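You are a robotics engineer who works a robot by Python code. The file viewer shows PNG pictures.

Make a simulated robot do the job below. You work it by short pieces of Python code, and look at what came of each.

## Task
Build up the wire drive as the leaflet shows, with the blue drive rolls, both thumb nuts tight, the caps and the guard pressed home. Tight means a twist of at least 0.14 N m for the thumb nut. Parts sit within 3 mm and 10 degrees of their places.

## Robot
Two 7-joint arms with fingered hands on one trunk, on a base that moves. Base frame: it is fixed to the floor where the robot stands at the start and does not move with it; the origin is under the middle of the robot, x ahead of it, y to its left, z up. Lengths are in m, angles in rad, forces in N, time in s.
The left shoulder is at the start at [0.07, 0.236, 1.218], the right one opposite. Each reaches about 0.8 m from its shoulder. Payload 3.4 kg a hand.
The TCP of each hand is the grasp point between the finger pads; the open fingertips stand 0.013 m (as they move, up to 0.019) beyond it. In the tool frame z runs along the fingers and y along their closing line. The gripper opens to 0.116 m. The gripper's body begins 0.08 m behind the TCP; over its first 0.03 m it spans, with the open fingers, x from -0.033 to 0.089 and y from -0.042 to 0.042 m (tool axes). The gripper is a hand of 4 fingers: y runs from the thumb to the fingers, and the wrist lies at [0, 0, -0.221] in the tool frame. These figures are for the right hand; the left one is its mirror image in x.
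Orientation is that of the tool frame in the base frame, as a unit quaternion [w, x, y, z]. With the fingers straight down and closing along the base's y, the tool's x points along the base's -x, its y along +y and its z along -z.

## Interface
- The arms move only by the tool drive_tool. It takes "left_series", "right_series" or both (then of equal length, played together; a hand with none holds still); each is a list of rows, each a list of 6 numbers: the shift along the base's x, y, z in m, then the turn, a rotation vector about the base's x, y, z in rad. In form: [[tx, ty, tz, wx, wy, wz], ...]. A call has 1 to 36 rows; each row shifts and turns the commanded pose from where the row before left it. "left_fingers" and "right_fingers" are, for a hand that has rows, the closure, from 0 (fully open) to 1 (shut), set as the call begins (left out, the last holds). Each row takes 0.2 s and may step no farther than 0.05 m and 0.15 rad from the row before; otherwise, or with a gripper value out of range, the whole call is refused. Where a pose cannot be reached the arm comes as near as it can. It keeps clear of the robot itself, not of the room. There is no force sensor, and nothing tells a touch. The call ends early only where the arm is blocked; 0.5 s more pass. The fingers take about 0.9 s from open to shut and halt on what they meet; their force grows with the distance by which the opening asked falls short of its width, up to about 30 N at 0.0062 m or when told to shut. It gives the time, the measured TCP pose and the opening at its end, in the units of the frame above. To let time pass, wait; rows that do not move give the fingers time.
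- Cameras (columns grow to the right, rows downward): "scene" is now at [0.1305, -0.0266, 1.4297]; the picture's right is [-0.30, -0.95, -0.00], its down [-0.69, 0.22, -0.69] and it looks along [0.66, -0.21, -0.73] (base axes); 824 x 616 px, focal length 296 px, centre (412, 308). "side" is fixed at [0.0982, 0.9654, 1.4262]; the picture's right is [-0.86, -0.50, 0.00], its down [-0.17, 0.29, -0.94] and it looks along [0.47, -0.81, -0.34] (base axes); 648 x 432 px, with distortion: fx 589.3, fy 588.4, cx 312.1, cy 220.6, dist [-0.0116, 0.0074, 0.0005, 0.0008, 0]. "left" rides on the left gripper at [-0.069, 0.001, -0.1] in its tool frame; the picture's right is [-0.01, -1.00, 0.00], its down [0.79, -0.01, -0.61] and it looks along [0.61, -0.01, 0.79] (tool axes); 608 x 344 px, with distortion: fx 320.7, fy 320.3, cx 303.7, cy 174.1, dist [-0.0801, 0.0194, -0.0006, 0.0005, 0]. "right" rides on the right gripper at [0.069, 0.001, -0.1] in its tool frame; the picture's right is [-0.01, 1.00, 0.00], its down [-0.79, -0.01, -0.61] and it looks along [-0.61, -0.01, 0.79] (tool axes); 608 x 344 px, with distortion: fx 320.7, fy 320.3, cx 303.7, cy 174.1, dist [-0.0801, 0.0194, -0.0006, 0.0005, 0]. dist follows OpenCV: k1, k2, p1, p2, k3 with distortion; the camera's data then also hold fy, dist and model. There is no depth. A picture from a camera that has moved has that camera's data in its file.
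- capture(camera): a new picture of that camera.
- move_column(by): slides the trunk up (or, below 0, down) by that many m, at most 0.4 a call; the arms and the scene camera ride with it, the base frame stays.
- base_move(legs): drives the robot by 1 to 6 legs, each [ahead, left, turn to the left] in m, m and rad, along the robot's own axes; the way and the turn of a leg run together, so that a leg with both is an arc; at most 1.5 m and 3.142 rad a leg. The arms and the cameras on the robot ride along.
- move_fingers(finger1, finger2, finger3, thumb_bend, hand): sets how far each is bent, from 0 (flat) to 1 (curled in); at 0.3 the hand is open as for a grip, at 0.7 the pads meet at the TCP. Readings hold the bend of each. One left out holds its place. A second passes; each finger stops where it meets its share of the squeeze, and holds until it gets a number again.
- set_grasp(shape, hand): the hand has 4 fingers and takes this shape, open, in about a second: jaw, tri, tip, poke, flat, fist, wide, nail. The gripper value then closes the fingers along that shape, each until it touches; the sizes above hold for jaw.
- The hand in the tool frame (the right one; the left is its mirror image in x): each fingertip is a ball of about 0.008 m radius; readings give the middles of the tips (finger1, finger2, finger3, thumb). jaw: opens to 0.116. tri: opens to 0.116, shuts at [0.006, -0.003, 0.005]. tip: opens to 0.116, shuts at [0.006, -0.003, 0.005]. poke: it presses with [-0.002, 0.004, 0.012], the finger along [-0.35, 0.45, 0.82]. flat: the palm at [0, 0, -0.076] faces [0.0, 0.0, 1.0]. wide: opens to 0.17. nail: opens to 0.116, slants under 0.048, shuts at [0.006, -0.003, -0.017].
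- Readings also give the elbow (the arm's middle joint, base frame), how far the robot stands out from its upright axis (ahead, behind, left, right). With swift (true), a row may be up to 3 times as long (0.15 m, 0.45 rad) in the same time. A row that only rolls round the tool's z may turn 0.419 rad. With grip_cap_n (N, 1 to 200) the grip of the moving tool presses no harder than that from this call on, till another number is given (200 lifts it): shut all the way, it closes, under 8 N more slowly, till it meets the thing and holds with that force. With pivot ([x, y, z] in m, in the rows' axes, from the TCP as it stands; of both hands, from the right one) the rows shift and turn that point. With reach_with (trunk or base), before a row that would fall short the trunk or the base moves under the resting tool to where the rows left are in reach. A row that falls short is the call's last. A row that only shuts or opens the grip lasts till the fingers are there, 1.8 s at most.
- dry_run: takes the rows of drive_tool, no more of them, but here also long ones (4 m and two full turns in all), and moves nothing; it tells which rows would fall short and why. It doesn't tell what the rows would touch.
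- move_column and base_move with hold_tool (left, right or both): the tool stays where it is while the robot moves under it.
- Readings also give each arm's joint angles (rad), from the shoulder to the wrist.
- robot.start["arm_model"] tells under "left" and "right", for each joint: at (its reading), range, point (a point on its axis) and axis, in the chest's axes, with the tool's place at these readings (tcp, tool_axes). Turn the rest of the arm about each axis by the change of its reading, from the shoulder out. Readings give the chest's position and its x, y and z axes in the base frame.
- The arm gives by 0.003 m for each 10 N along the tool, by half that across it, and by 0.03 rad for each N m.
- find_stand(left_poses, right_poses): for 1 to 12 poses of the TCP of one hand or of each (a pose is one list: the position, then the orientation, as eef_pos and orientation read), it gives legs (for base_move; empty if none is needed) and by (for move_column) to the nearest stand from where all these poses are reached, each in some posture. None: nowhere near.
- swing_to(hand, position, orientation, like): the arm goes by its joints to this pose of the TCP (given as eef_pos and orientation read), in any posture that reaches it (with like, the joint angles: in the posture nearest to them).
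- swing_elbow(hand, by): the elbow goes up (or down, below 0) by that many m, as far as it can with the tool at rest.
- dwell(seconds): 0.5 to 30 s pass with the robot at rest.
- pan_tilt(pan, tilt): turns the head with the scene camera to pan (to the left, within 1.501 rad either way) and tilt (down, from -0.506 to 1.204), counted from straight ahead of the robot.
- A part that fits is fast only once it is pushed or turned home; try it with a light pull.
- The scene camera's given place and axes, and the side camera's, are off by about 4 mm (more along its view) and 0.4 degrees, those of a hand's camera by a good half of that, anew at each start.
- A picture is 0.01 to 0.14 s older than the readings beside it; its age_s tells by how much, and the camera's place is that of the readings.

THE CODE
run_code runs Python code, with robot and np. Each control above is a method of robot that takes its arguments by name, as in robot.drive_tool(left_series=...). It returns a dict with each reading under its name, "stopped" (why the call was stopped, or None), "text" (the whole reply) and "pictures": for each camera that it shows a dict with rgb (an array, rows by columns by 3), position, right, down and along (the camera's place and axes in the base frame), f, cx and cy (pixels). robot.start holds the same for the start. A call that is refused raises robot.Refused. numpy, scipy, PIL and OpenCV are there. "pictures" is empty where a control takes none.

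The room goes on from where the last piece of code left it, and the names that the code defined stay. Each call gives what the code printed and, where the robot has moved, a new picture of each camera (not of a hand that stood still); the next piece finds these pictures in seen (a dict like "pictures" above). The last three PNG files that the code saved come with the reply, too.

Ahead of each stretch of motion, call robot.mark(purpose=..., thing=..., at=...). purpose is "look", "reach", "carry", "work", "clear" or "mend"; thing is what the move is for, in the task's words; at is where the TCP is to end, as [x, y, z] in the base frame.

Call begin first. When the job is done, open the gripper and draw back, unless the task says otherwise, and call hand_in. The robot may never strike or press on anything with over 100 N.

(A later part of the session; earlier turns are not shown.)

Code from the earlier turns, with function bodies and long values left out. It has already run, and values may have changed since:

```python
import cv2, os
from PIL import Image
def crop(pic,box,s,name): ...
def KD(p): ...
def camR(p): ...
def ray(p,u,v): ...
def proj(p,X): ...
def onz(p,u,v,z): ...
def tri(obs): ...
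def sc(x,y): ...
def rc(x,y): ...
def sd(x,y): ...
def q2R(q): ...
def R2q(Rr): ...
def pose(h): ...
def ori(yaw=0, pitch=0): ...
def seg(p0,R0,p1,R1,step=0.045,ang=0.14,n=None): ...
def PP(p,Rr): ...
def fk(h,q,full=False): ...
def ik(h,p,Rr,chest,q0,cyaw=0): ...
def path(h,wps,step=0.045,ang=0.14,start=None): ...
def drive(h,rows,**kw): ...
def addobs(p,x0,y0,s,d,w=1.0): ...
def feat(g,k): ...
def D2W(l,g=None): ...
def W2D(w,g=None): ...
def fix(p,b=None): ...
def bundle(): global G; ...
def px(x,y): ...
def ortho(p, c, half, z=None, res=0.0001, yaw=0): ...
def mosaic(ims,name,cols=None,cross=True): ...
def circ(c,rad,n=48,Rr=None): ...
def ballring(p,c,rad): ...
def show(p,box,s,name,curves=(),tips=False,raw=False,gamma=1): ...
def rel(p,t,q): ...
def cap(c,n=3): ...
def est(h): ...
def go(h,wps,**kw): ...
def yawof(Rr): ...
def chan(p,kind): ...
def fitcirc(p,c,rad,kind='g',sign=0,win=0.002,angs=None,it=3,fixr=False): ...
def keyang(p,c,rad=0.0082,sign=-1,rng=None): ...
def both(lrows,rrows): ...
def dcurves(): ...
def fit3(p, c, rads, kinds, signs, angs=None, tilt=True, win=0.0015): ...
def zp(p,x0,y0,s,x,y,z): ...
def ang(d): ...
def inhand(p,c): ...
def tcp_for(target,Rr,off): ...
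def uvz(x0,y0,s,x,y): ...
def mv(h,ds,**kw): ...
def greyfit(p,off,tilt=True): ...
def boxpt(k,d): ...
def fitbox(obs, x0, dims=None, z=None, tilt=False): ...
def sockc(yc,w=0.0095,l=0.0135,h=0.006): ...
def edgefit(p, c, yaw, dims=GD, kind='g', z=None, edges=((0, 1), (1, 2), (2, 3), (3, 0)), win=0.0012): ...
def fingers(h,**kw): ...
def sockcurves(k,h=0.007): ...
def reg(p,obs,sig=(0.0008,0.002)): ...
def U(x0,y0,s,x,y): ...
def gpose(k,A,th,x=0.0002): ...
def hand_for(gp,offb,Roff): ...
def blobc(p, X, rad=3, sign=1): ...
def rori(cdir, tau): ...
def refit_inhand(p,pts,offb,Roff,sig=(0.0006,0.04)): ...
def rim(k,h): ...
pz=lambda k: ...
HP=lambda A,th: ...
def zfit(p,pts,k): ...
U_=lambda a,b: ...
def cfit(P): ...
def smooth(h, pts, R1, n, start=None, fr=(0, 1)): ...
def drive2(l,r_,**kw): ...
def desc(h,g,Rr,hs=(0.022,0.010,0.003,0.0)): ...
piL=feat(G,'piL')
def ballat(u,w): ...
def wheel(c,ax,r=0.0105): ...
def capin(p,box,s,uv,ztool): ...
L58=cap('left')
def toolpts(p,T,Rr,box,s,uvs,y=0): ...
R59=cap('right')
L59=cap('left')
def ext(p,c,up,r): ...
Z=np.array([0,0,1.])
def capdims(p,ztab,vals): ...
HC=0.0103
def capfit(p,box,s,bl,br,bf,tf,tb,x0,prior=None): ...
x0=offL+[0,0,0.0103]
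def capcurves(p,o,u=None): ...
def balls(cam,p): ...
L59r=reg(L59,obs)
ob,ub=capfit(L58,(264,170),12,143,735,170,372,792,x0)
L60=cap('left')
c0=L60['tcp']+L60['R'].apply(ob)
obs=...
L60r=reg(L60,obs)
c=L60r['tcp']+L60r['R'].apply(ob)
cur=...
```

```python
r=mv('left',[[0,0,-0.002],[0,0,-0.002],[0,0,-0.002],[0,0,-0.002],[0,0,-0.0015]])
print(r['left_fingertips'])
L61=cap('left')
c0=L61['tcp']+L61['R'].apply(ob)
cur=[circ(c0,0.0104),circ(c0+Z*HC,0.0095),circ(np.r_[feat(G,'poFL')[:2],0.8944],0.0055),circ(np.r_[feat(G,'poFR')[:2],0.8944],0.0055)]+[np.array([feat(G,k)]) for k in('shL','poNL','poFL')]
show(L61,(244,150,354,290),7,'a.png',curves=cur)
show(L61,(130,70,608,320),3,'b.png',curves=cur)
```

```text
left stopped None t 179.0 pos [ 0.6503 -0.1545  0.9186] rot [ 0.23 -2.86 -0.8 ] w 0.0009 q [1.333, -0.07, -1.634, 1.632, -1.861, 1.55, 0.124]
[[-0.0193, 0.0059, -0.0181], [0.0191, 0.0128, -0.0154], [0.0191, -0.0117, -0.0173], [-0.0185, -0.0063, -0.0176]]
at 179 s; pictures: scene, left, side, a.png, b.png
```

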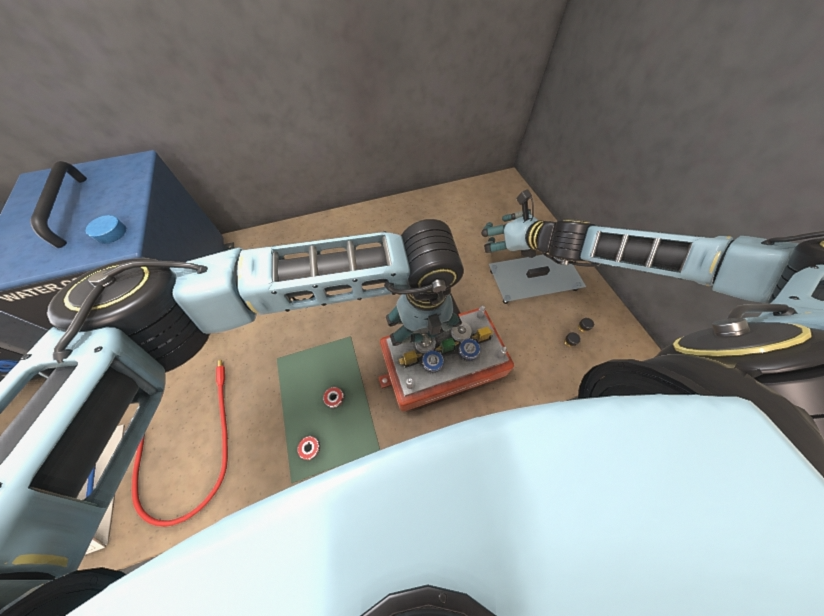

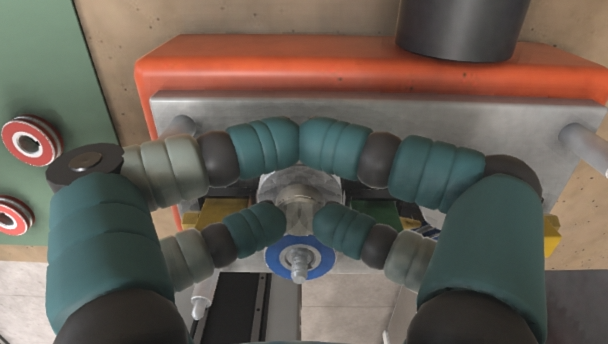

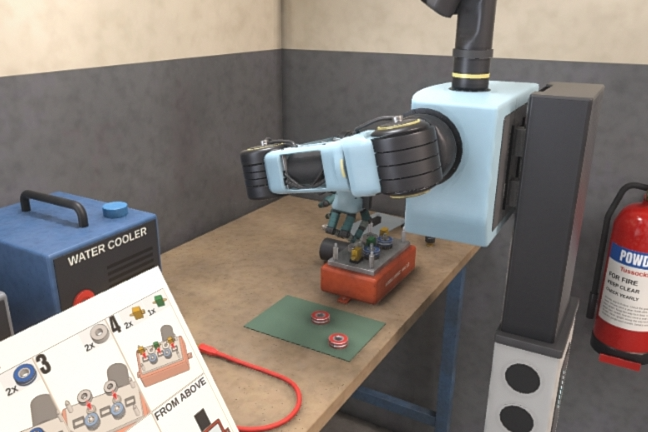

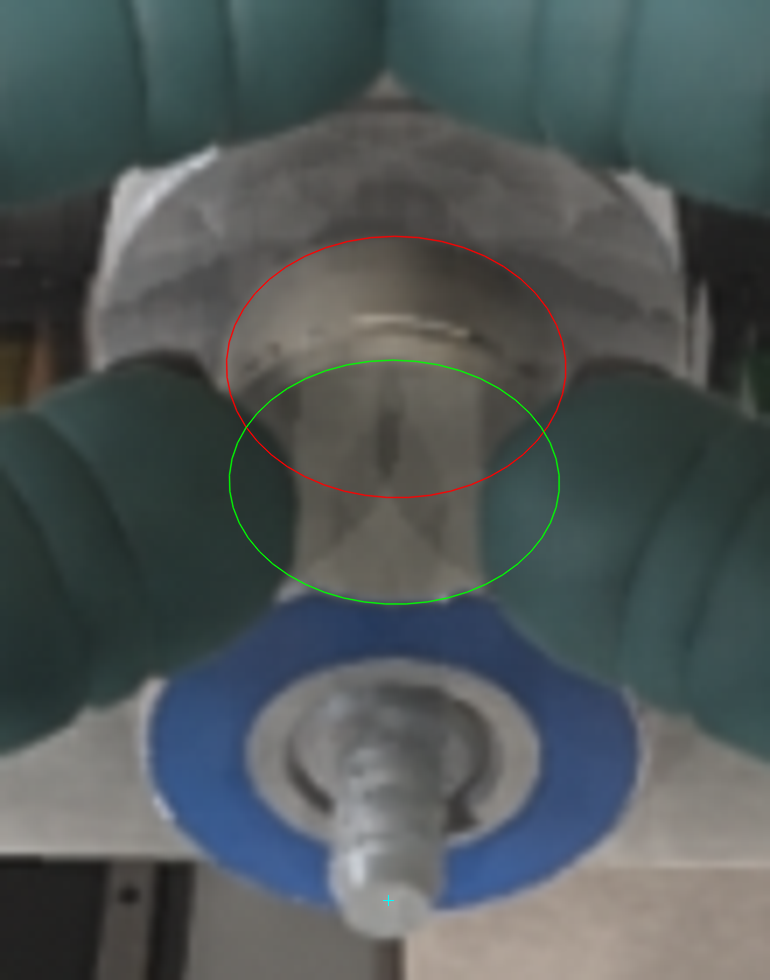

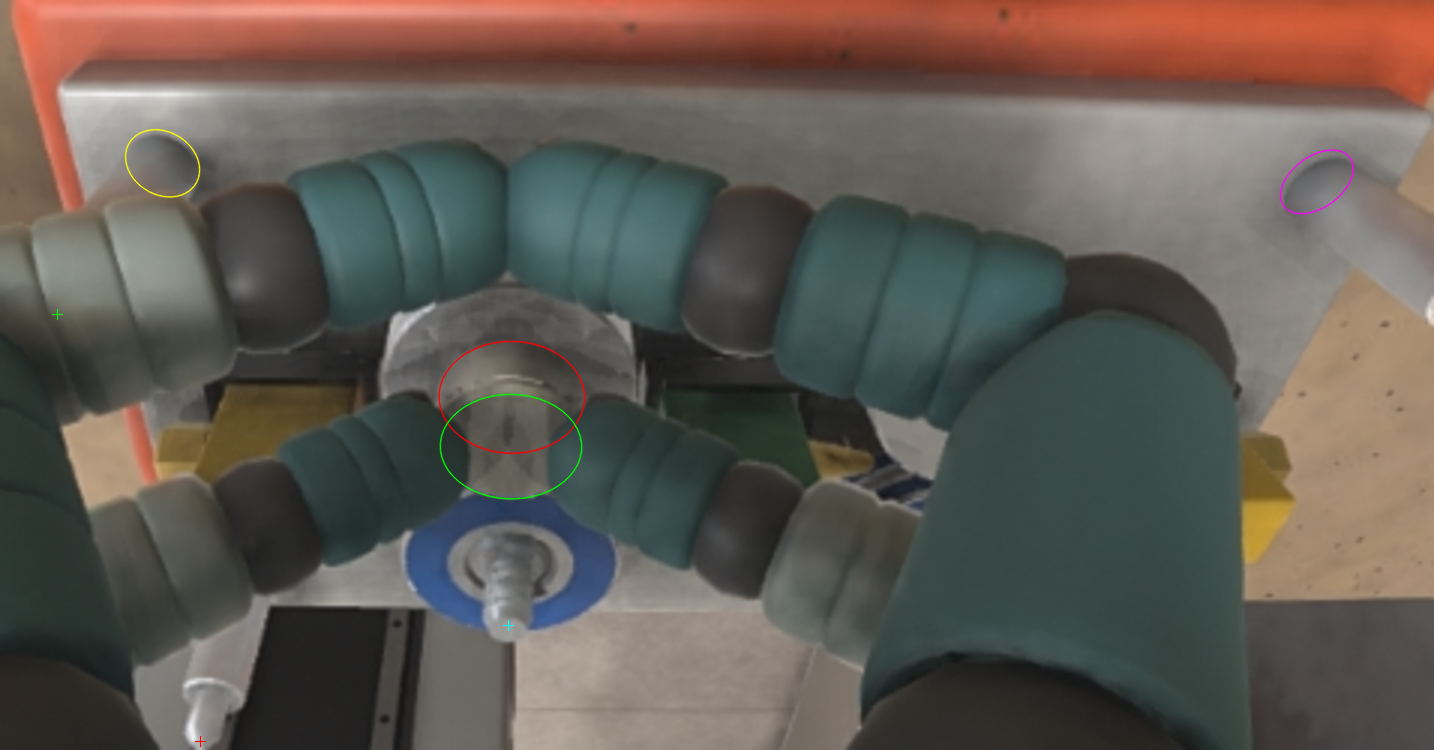

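```python
robot.mark(purpose='work',thing='white cap (left)',at=[0.6505,-0.154,0.911])
r=mv('left',[[0,0,-0.002],[0,0,-0.002],[0,0,-0.002],[0,0,-0.001]])
print(r['left_fingertips'])
L62=cap('left')
c0=L62['tcp']+L62['R'].apply(ob)
cur=[circ(c0,0.0104),circ(c0+Z*HC,0.0095),circ(np.r_[feat(G,'poFL')[:2],0.8944],0.0055),circ(np.r_[feat(G,'poFR')[:2],0.8944],0.0055)]+[np.array([feat(G,k)]) for k in('shL','poNL','poFL')]
show(L62,(244,150,354,300),7,'a.png',curves=cur,gamma=0.8)
show(L62,(130,70,608,344),3,'b.png',curves=cur)
```

```text
left stopped None t 180.0 pos [ 0.6512 -0.1556  0.9161] rot [ 0.11 -2.52 -0.92] w 0.0016 q [1.328, -0.07, -1.637, 1.623, -1.861, 1.543, 0.117]
[[-0.0193, 0.0059, -0.0181], [0.0185, 0.0129, -0.0178], [0.0191, -0.0117, -0.0173], [-0.0185, -0.0063, -0.0176]]
at 180 s; pictures: scene, side, a.png, b.png
```

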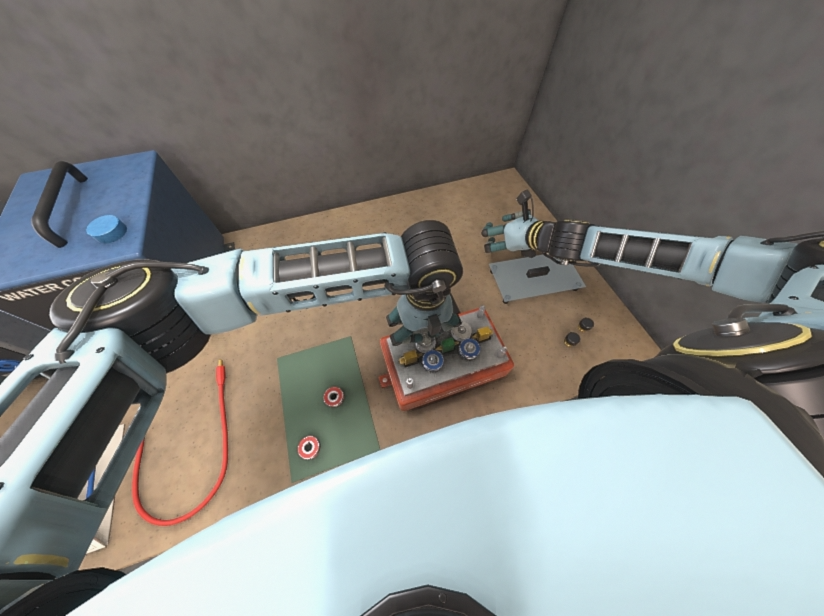

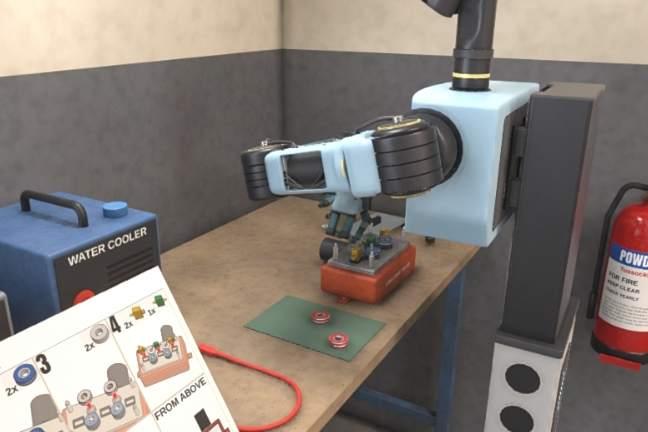

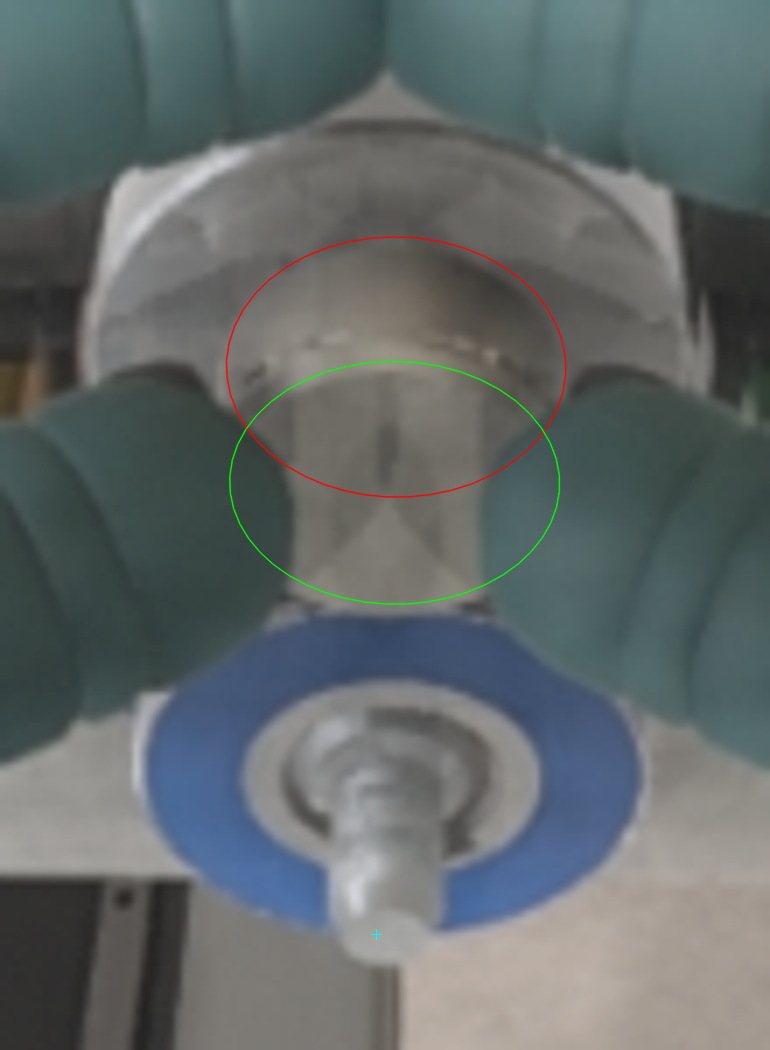

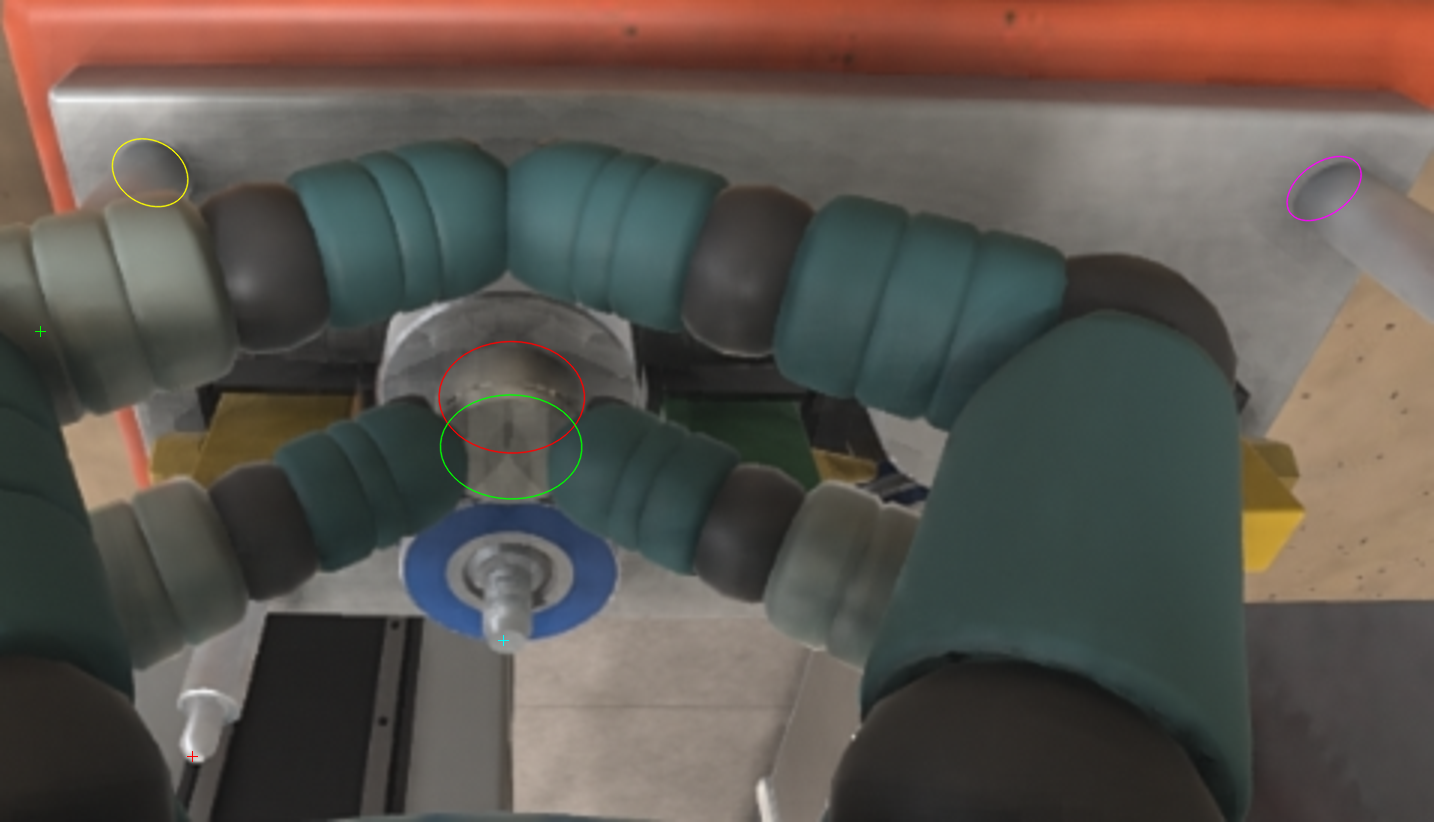

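```python
r=mv('left',[[0,0,-0.002],[0,0,-0.002]])
print(r['left_fingertips'])
L63=cap('left')
ims=[show(p,(254,160,344,290),6,None,gamma=0.8) for p in (L61,L62,L63)]
Image.fromarray(np.hstack(ims)).save('a.png')
```

```text
left stopped None t 180.6 pos [ 0.6526 -0.1555  0.9136] rot [ 0.   -2.29 -0.92] w 0.0025 q [1.325, -0.07, -1.637, 1.618, -1.859, 1.539, 0.112]
[[-0.0193, 0.0059, -0.0181], [0.0193, 0.0133, -0.0198], [0.0191, -0.013, -0.0192], [-0.0185, -0.0063, -0.0176]]
at 181 s; pictures: scene, side, a.png
```

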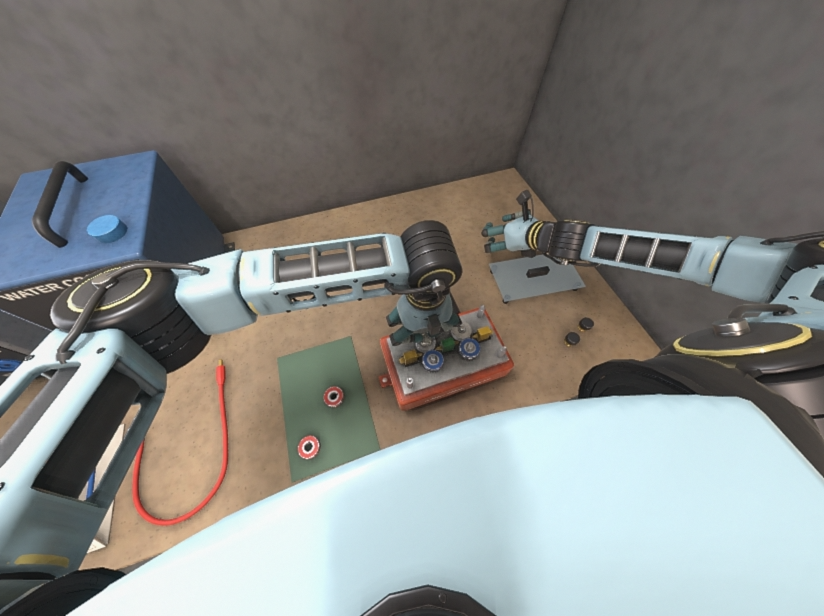

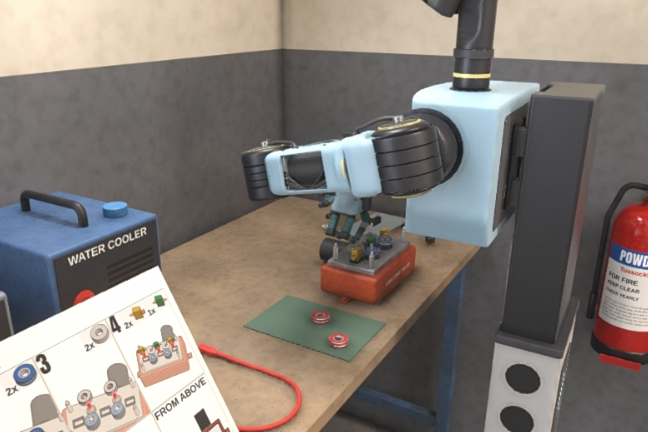

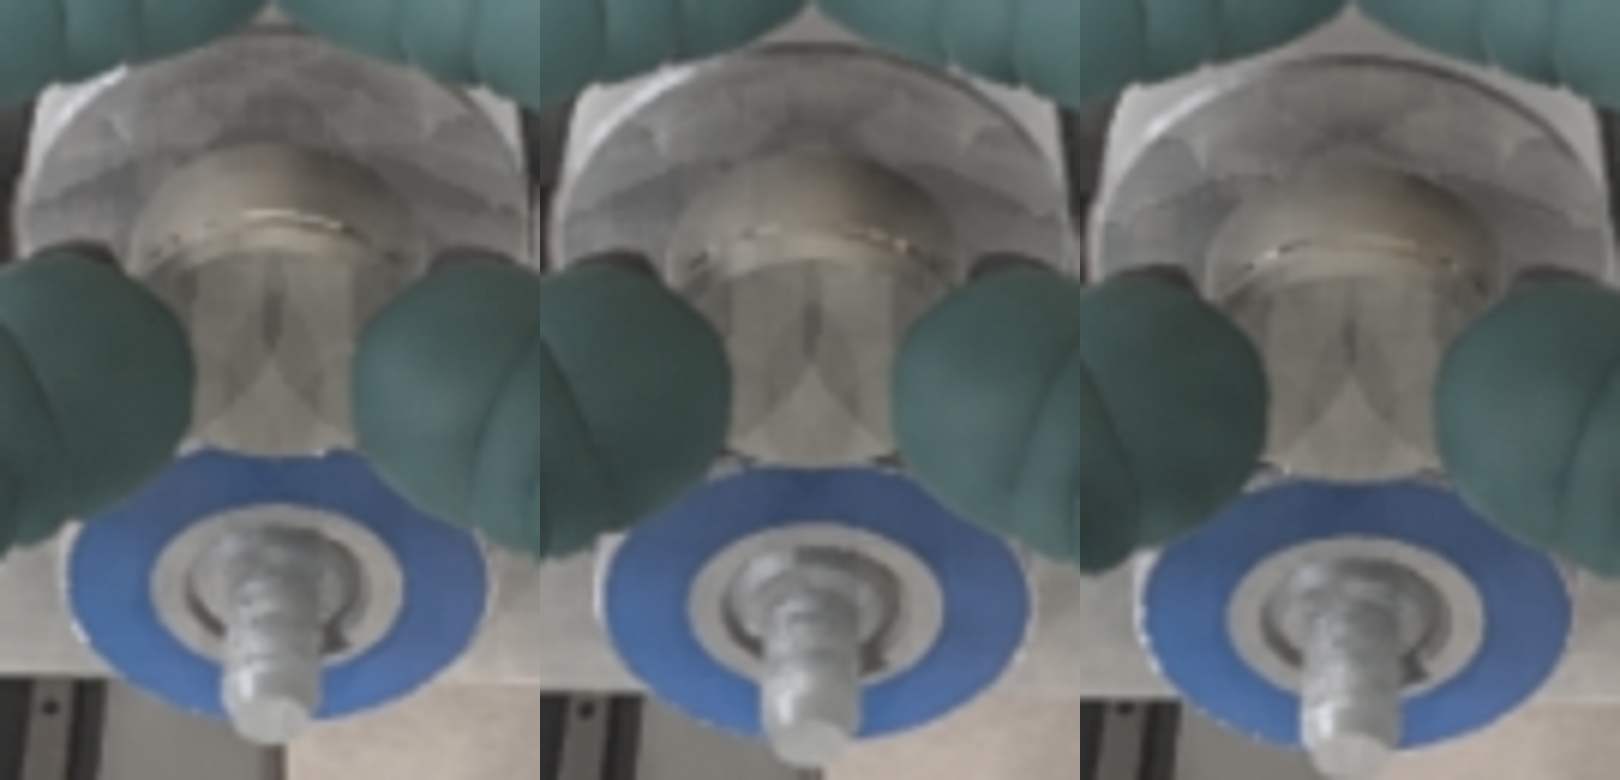

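```python
r=mv('left',[[0,0,0.006],[0,0,0.005],[0,0,0.002],[0,0,0.002]])
print(r['left_fingertips'])
L64=cap('left')
ims=[show(p,(254,150,344,290),6,None,gamma=0.8) for p in (L61,L63,L64)]
Image.fromarray(np.hstack(ims)).save('a.png')
```

```text
left stopped None t 182.0 pos [ 0.6528 -0.1541  0.9213] rot [ 0.23 -2.98 -0.8 ] w 0.0002 q [1.339, -0.068, -1.63, 1.637, -1.857, 1.553, 0.127]
[[-0.0193, 0.0059, -0.0181], [0.0187, 0.0126, -0.0166], [0.0183, -0.0135, -0.0157], [-0.0185, -0.0063, -0.0176]]
at 182 s; pictures: scene, left, side, a.png
```

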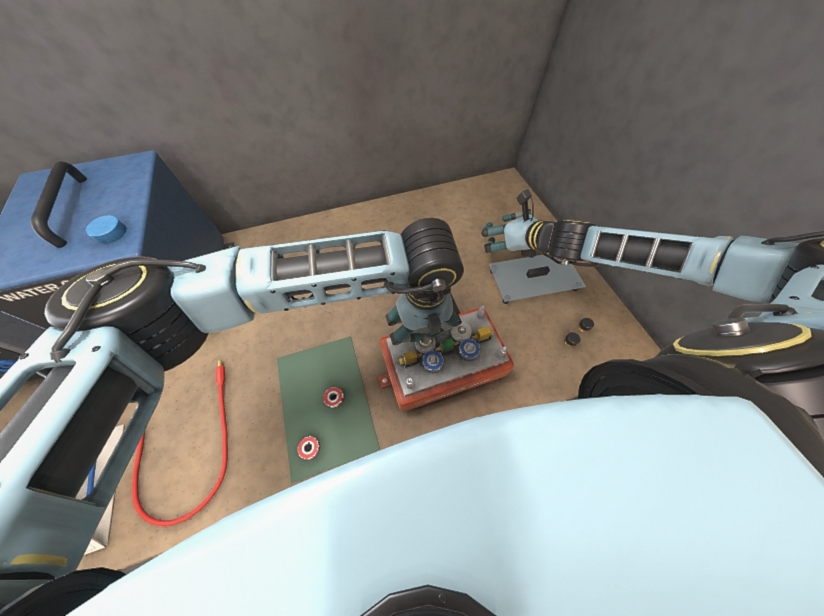

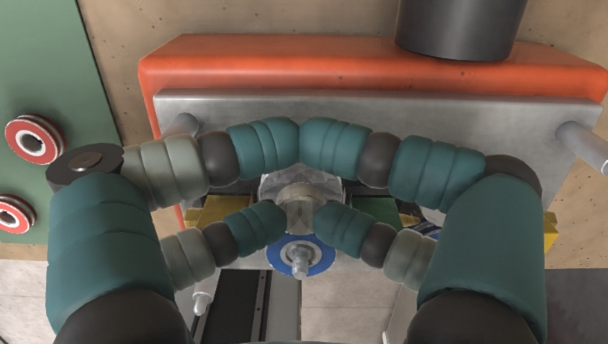

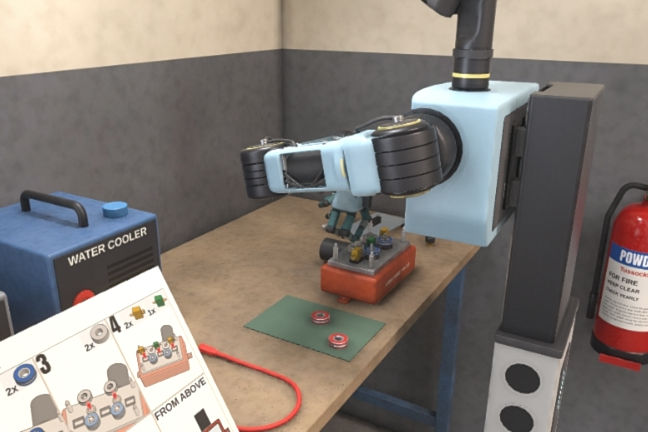

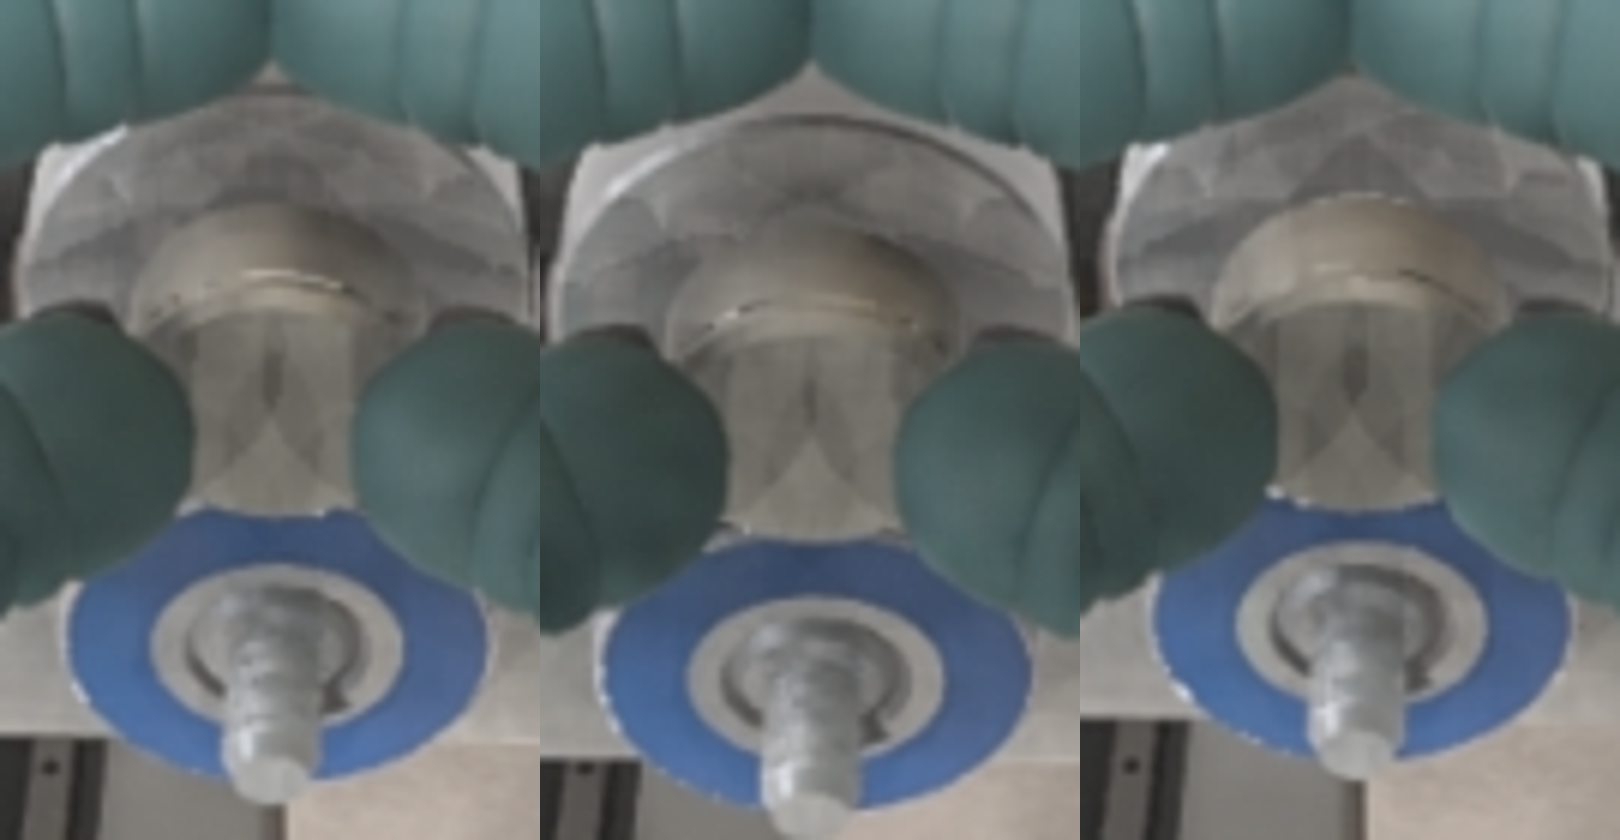

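```python
def gray(p): return cv2.cvtColor(p['rgb'],cv2.COLOR_RGB2GRAY)
ref=L60r
# static features with their heights
fe=[((130+88/3,70+68/3),0.8944),((130+1386/3,70+92/3),0.8944),((130+187/3,70+125/3),0.8944),((130+214/3,70+699/3),0.9335),((130+225/3,70+655/3),0.926),((300,263),0.9279),((300,245),0.9145),((284,245),0.9145),((317,245),0.9145),((38,136),0.835),((15,210),0.835),((130+628/3,70+12/3),0.86),((130+830/3,70+39/3),0.87)]
P0=np.array([f[0] for f in fe],np.float32)
X3=np.array([onz(fix(ref),*f[0],f[1]) for f in fe])
prev=ref;pp=P0.copy();out=[]
for nm in ['L61','L62','L63','L64']:
    p=globals()[nm]
    g=np.array([proj(fix(p),X)[0]-proj(fix(prev if prev is not ref else L60),X)[0] for X in X3],np.float32)+pp
    q,st_,er=cv2.calcOpticalFlowPyrLK(gray(prev),gray(p),pp,g.copy(),winSize=(11,11),maxLevel=1,flags=cv2.OPTFLOW_USE_INITIAL_FLOW)
    ok=(st_[:,0]==1)&(q[:,0]>3)&(q[:,0]<604)
    pr=reg(p,[(X,uv) for X,uv,o in zip(X3,q,ok) if o],sig=(0.002,0.003)); globals()[nm+'r']=pr
    pin=pr['tcp']+pr['R'].apply([0.019,0,-0.017]); pin0=ref['tcp']+ref['R'].apply([0.019,0,-0.017])
    print(nm,'pinch moved',(pin-pin0)*1000)
    prev,pp=p,q
for nm,(tb) in [('L61',516),('L63',540),('L64',511)]:
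    pr=globals()[nm+'r']; 
    # height of the cap's top from its back edge
    zs=np.linspace(0.92,0.935,151); e=[ext(pr,np.r_[piL[:2],z],Z,0.0095)[3]-(150+tb/6-.5) for z in zs]; print(nm,zs[np.argmin(np.abs(e))])
```

```text
reg [ 0.4062 -0.1614 -0.067 ] [ 0.179  -0.039   0.0405] [ 0.2  0.2  0.7  0.2  0.1 -0.1 -0.6 10.4  0.2 -0.  -2.   0.   0.  -0.2  0.1  0.1 -0.4 -0.3  0.2  0.1 -0.  -0.4 -0.2 -0.3]
L61 pinch moved [-0.3646 -0.2104 -8.6422]
reg [-0.1278  0.4823  0.2258] [ 0.2146 -0.0918  0.0267] [ 0.1  0.2  1.3  0.6  0.1 -0.1 -1.2 10.8  0.3 -0.  -1.6 -0.5 -0.  -0.   0.3  0.4 -0.5 -0.3  0.3 -0.   0.1 -0.7 -0.5 -0.2]
L62 pinch moved [ -0.6917  -0.2783 -11.2727]
reg [-1.643   0.6994  0.33  ] [ 0.2556 -0.1053  0.0226] [-0.1 -0.   1.9  0.9  0.3  0.2 -0.2 10.8  0.2 -0.1 -1.1 -0.5 -0.1  0.1  0.1 -0.  -0.1 -0.1  0.  -0.5  0.1 -0.6 -0.4 -0. ]
L63 pinch moved [ -0.591   -0.241  -12.6605]
reg [-1.0845  0.0791 -0.0078] [ 0.1835 -0.0898  0.0531] [ -0.    0.1   0.5   0.3   0.2   0.1  -0.5  10.8   0.4  -0.2  -1.7  -1.1   0.1   0.1   0.1  -0.1  -0.7  -0.4   0.4  -0.1 -24.8   0.5   0.2  -0.6]
L64 pinch moved [-0.3599  0.1229 -6.0066]
L61 0.9271
L63 0.9257000000000001
L64 0.9292
at 182 s; pictures: none, as the robot has not moved
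```

```python
robot.mark(purpose='mend',thing='white cap (left)',at=[0.648,-0.154,0.912])
r=mv('left',[[0,0,-0.002]],left_fingers=0.80,grip_cap_n=12)
print(r['left_fingertips'])
L65=cap('left')
def track(p,prev,pp,X3,prevraw):
    g=np.array([proj(fix(p),X)[0]-proj(fix(prevraw),X)[0] for X in X3],np.float32)+pp
    q,st_,er=cv2.calcOpticalFlowPyrLK(gray(prev),gray(p),pp.astype(np.float32),g.astype(np.float32).copy(),winSize=(11,11),maxLevel=1,flags=cv2.OPTFLOW_USE_INITIAL_FLOW)
    ok=(st_[:,0]==1)&(q[:,0]>3)&(q[:,0]<604)&(q[:,1]<340)
    return reg(p,[(X,uv) for X,uv,o in zip(X3,q,ok) if o],sig=(0.002,0.003))
keep=[0,1,2,4,5,6,7,8,9,10,11,12]
X3k=X3[keep]
L65r=track(L65,L61,np.array([proj(fix(L61r),X)[0] for X in X3k],np.float32),X3k,L61)
cur=[circ(np.r_[piL[:2],0.9145+HC],0.0095),circ(np.r_[piL[:2],0.9145],0.0104),circ(np.r_[piL[:2],0.9145],0.0184)]
a=show(L65r,(244,150,354,290),7,None,gamma=0.8); b=show(L65r,(244,150,354,290),7,None,curves=cur,gamma=0.8)
Image.fromarray(np.hstack([a,b])).save('a.png')
```

```text
left stopped None t 182.7 pos [ 0.6527 -0.1547  0.9191] rot [ 0.34 -2.86 -0.69] w 0.0209 q [1.337, -0.066, -1.632, 1.635, -1.857, 1.552, 0.126]
[[-0.0197, 0.0179, -0.018], [0.0196, 0.0195, -0.0176], [0.0194, -0.0188, -0.0173], [-0.0184, -0.019, -0.0165]]
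reg [-0.6484  1.041  -0.4687] [ 0.15   -0.064  -0.0418] [-0.3 -0.4  2.6  2.6 -0.1 -0.3  0.1  0.1  0.8  0.1 -0.   0.4 -0.1 -0.1 -0.   0.1 -0.  -0.2 -0.2 -1.1 -0.3  0.2]
at 183 s; pictures: scene, left, side, a.png
```

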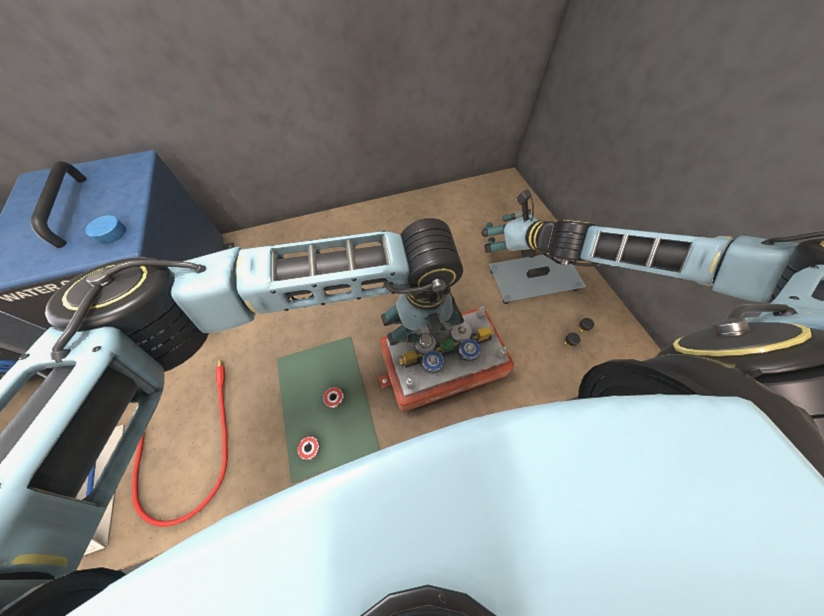

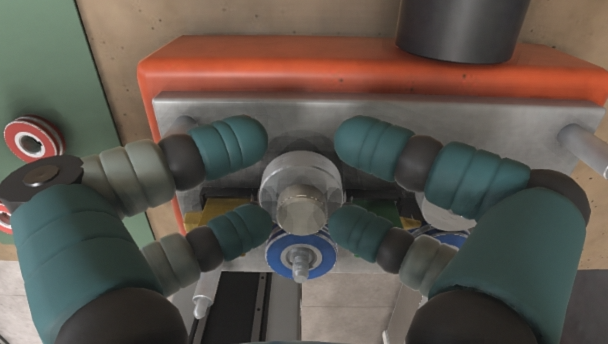

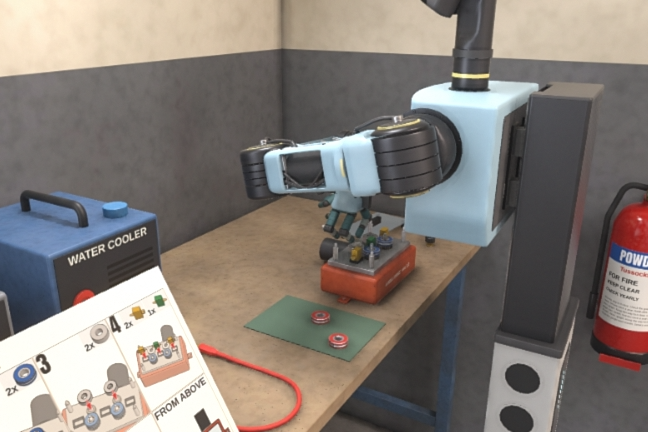

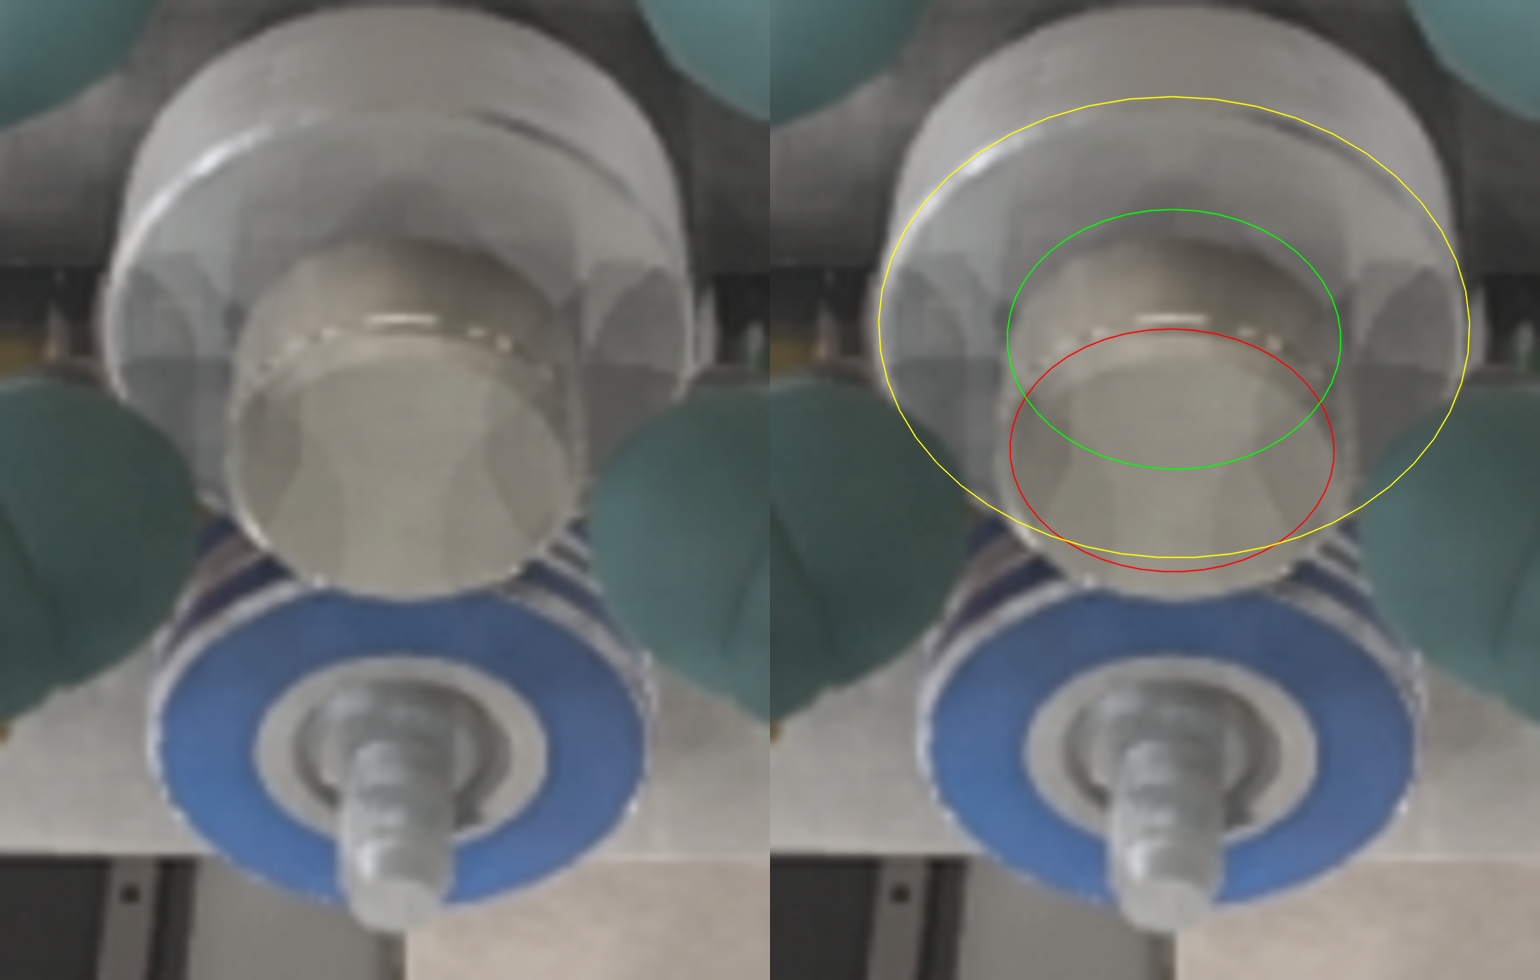

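```python
tip=L65r['tcp']+L65r['R'].apply([0.019,0,-0.0173]); print(tip)
dx=piL[:2]-tip[:2]; up_=0.9272+0.0095+0.002-tip[2]; print(dx,up_)
robot.mark(purpose='work',thing='white cap (left)',at=[0.647,-0.154,0.912])
r=mv('left',[[dx[0]/2,dx[1]/2,up_],[dx[0]/2,dx[1]/2,0]])
r=mv('left',[[0,0,0],[0,0,-0.002],[0,0,-0.003],[0,0,-0.003],[0,0,-0.003],[0,0,-0.002],[0,0,-0.0015]],left_fingers=1.0)
print(r['left_fingertips'])
L66=cap('left')
L66r=track(L66,L65,np.array([proj(fix(L65r),X)[0] for X in X3k],np.float32),X3k,L65)
tip2=L66r['tcp']+L66r['R'].apply([0.019,0,-0.0173]); print('moved',(tip2-tip)*1000,'commanded',(up_-0.0145)*1000)
a=show(L66r,(244,150,354,290),7,None,gamma=0.8); b=show(L66r,(244,150,354,290),7,None,curves=cur,gamma=0.8)
Image.fromarray(np.hstack([a,b])).save('a.png')
```

```text
[ 0.6319 -0.1539  0.9353]
[-0.0037 -0.0001] 0.0034098191090757846
left stopped None t 183.5 pos [ 0.6477 -0.1549  0.9222] rot [ 0.23 -2.86 -0.8 ] w 0.0232 q [1.34, -0.07, -1.628, 1.648, -1.854, 1.559, 0.138]
left stopped None t 186.0 pos [ 0.6477 -0.1548  0.9135] rot [ 0.11 -2.52 -0.8 ] w 0.0 q [1.326, -0.072, -1.641, 1.628, -1.861, 1.539, 0.124]
[[-0.0187, 0.0057, -0.018], [0.0195, 0.0051, -0.0196], [0.0192, -0.005, -0.0193], [-0.0188, -0.0049, -0.0182]]
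reg [0.6185 0.8605 0.9228] [-0.0109 -0.015   0.4141] [  2.3   2.   -1.8  -0.6   0.2   0.4  -0.9   0.2   0.3   0.9  -2.1  -2.4   0.4  -1.6   0.   -0.1 -12.4   2.  303.3 -39. ]
moved [-2.7912 -1.0222 -3.9411] commanded -11.090180890924216
at 186 s; pictures: scene, left, side, a.png
```

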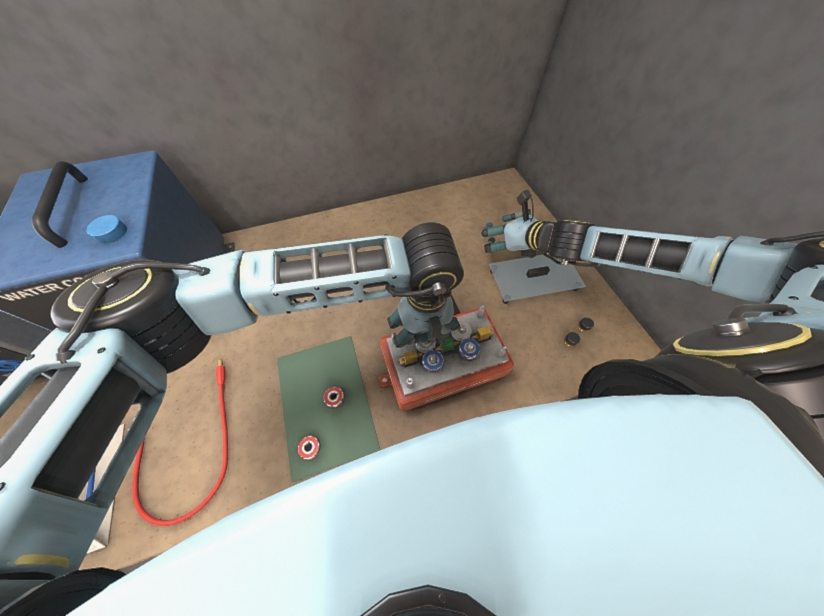

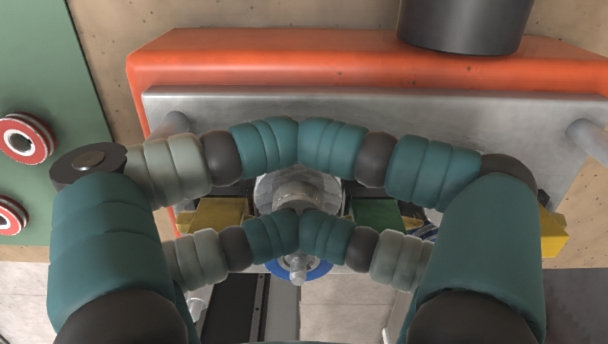

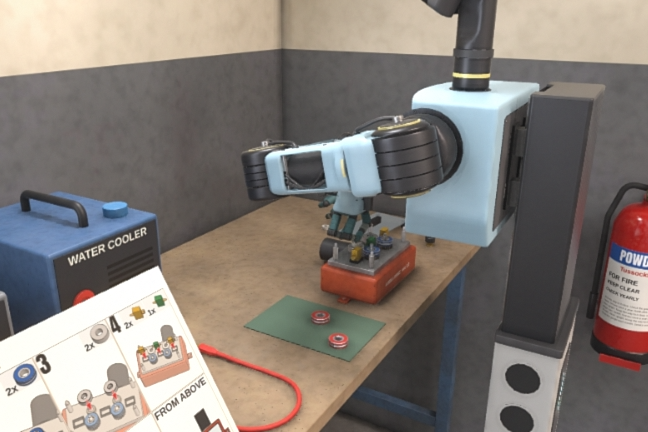

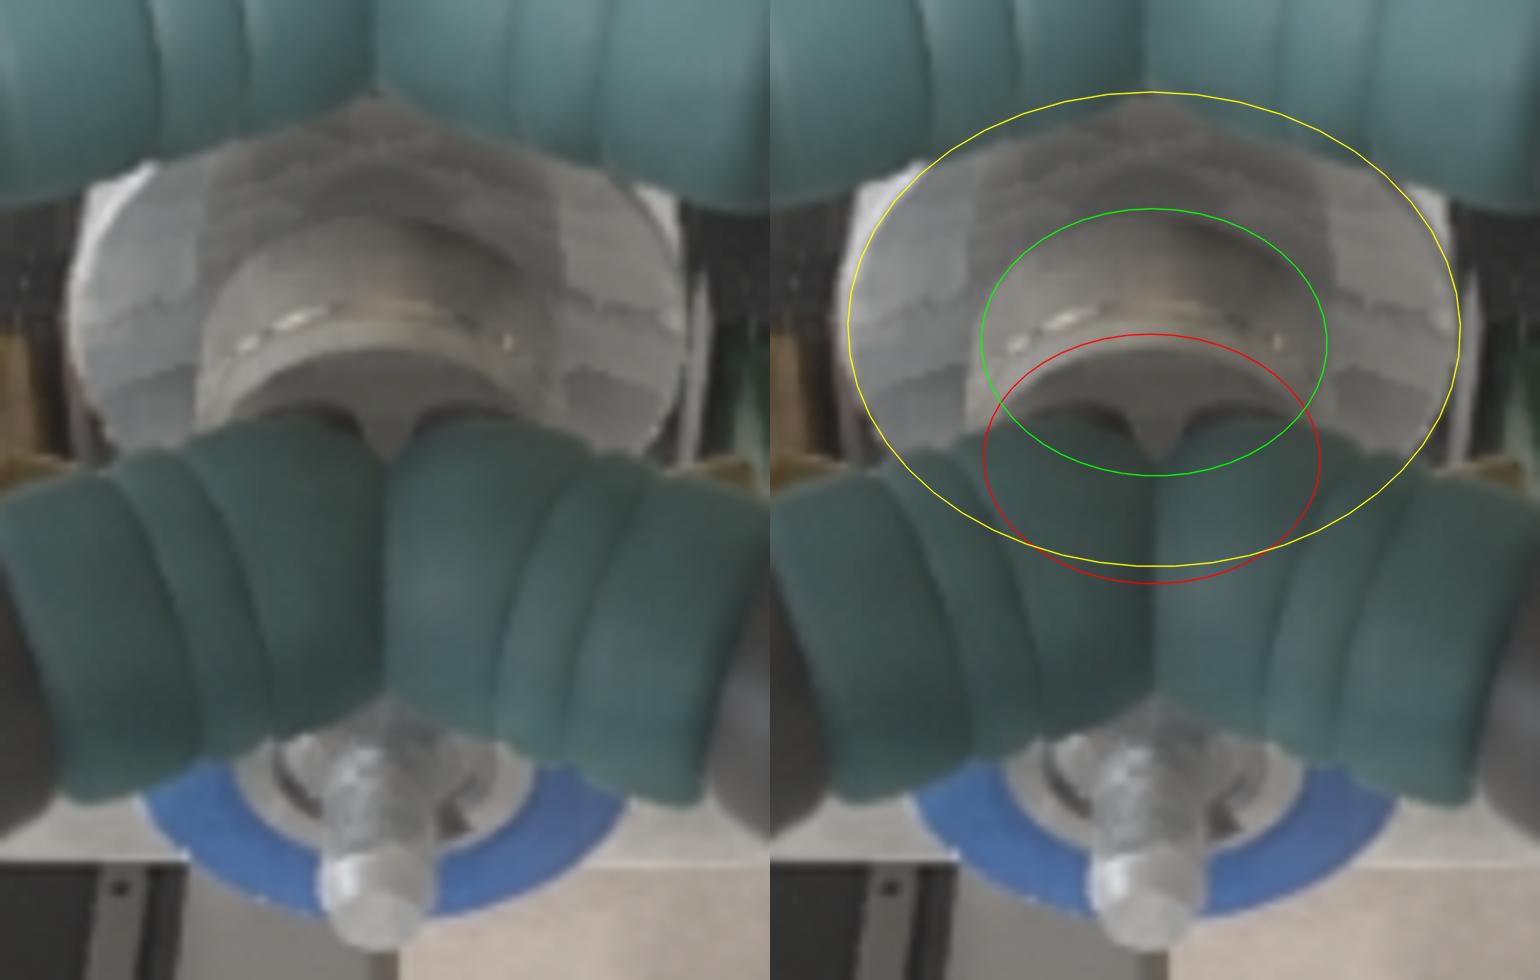

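```python
r=mv('left',[[0,0,-0.002],[0,0,-0.002],[0,0,0],[0,0,0.008],[0,0,0.009]])
r=mv('left',[[0,0,0.001]],left_fingers=0.78)
L67=cap('left')
L67r=track(L67,L65,np.array([proj(fix(L65r),X)[0] for X in X3k],np.float32),X3k,L65)
a=show(L65r,(244,150,354,290),7,None,curves=cur,gamma=0.8); b=show(L67r,(244,140,354,280),7,None,curves=cur,gamma=0.8)
Image.fromarray(np.hstack([a,b])).save('a.png')
```

```text
left stopped None t 187.5 pos [ 0.6471 -0.1541  0.9219] rot [ 0.34 -2.75 -0.8 ] w 0.0 q [1.34, -0.07, -1.63, 1.648, -1.854, 1.555, 0.14]
left stopped None t 188.3 pos [ 0.6477 -0.1539  0.9224] rot [ 0.34 -2.75 -0.8 ] w 0.0234 q [1.342, -0.07, -1.63, 1.648, -1.852, 1.557, 0.138]
reg [ 0.0107  0.1777 -0.7719] [ 0.0686 -0.0764  0.2304] [  0.5   0.4  -0.6  -0.2   1.    0.3   0.2  -0.2  -1.4  -2.8  -0.2   0.    0.1   0.9  -0.1  -0.2  -8.3   0.8 364.8 -29.8]
at 188 s; pictures: scene, left, side, a.png
```

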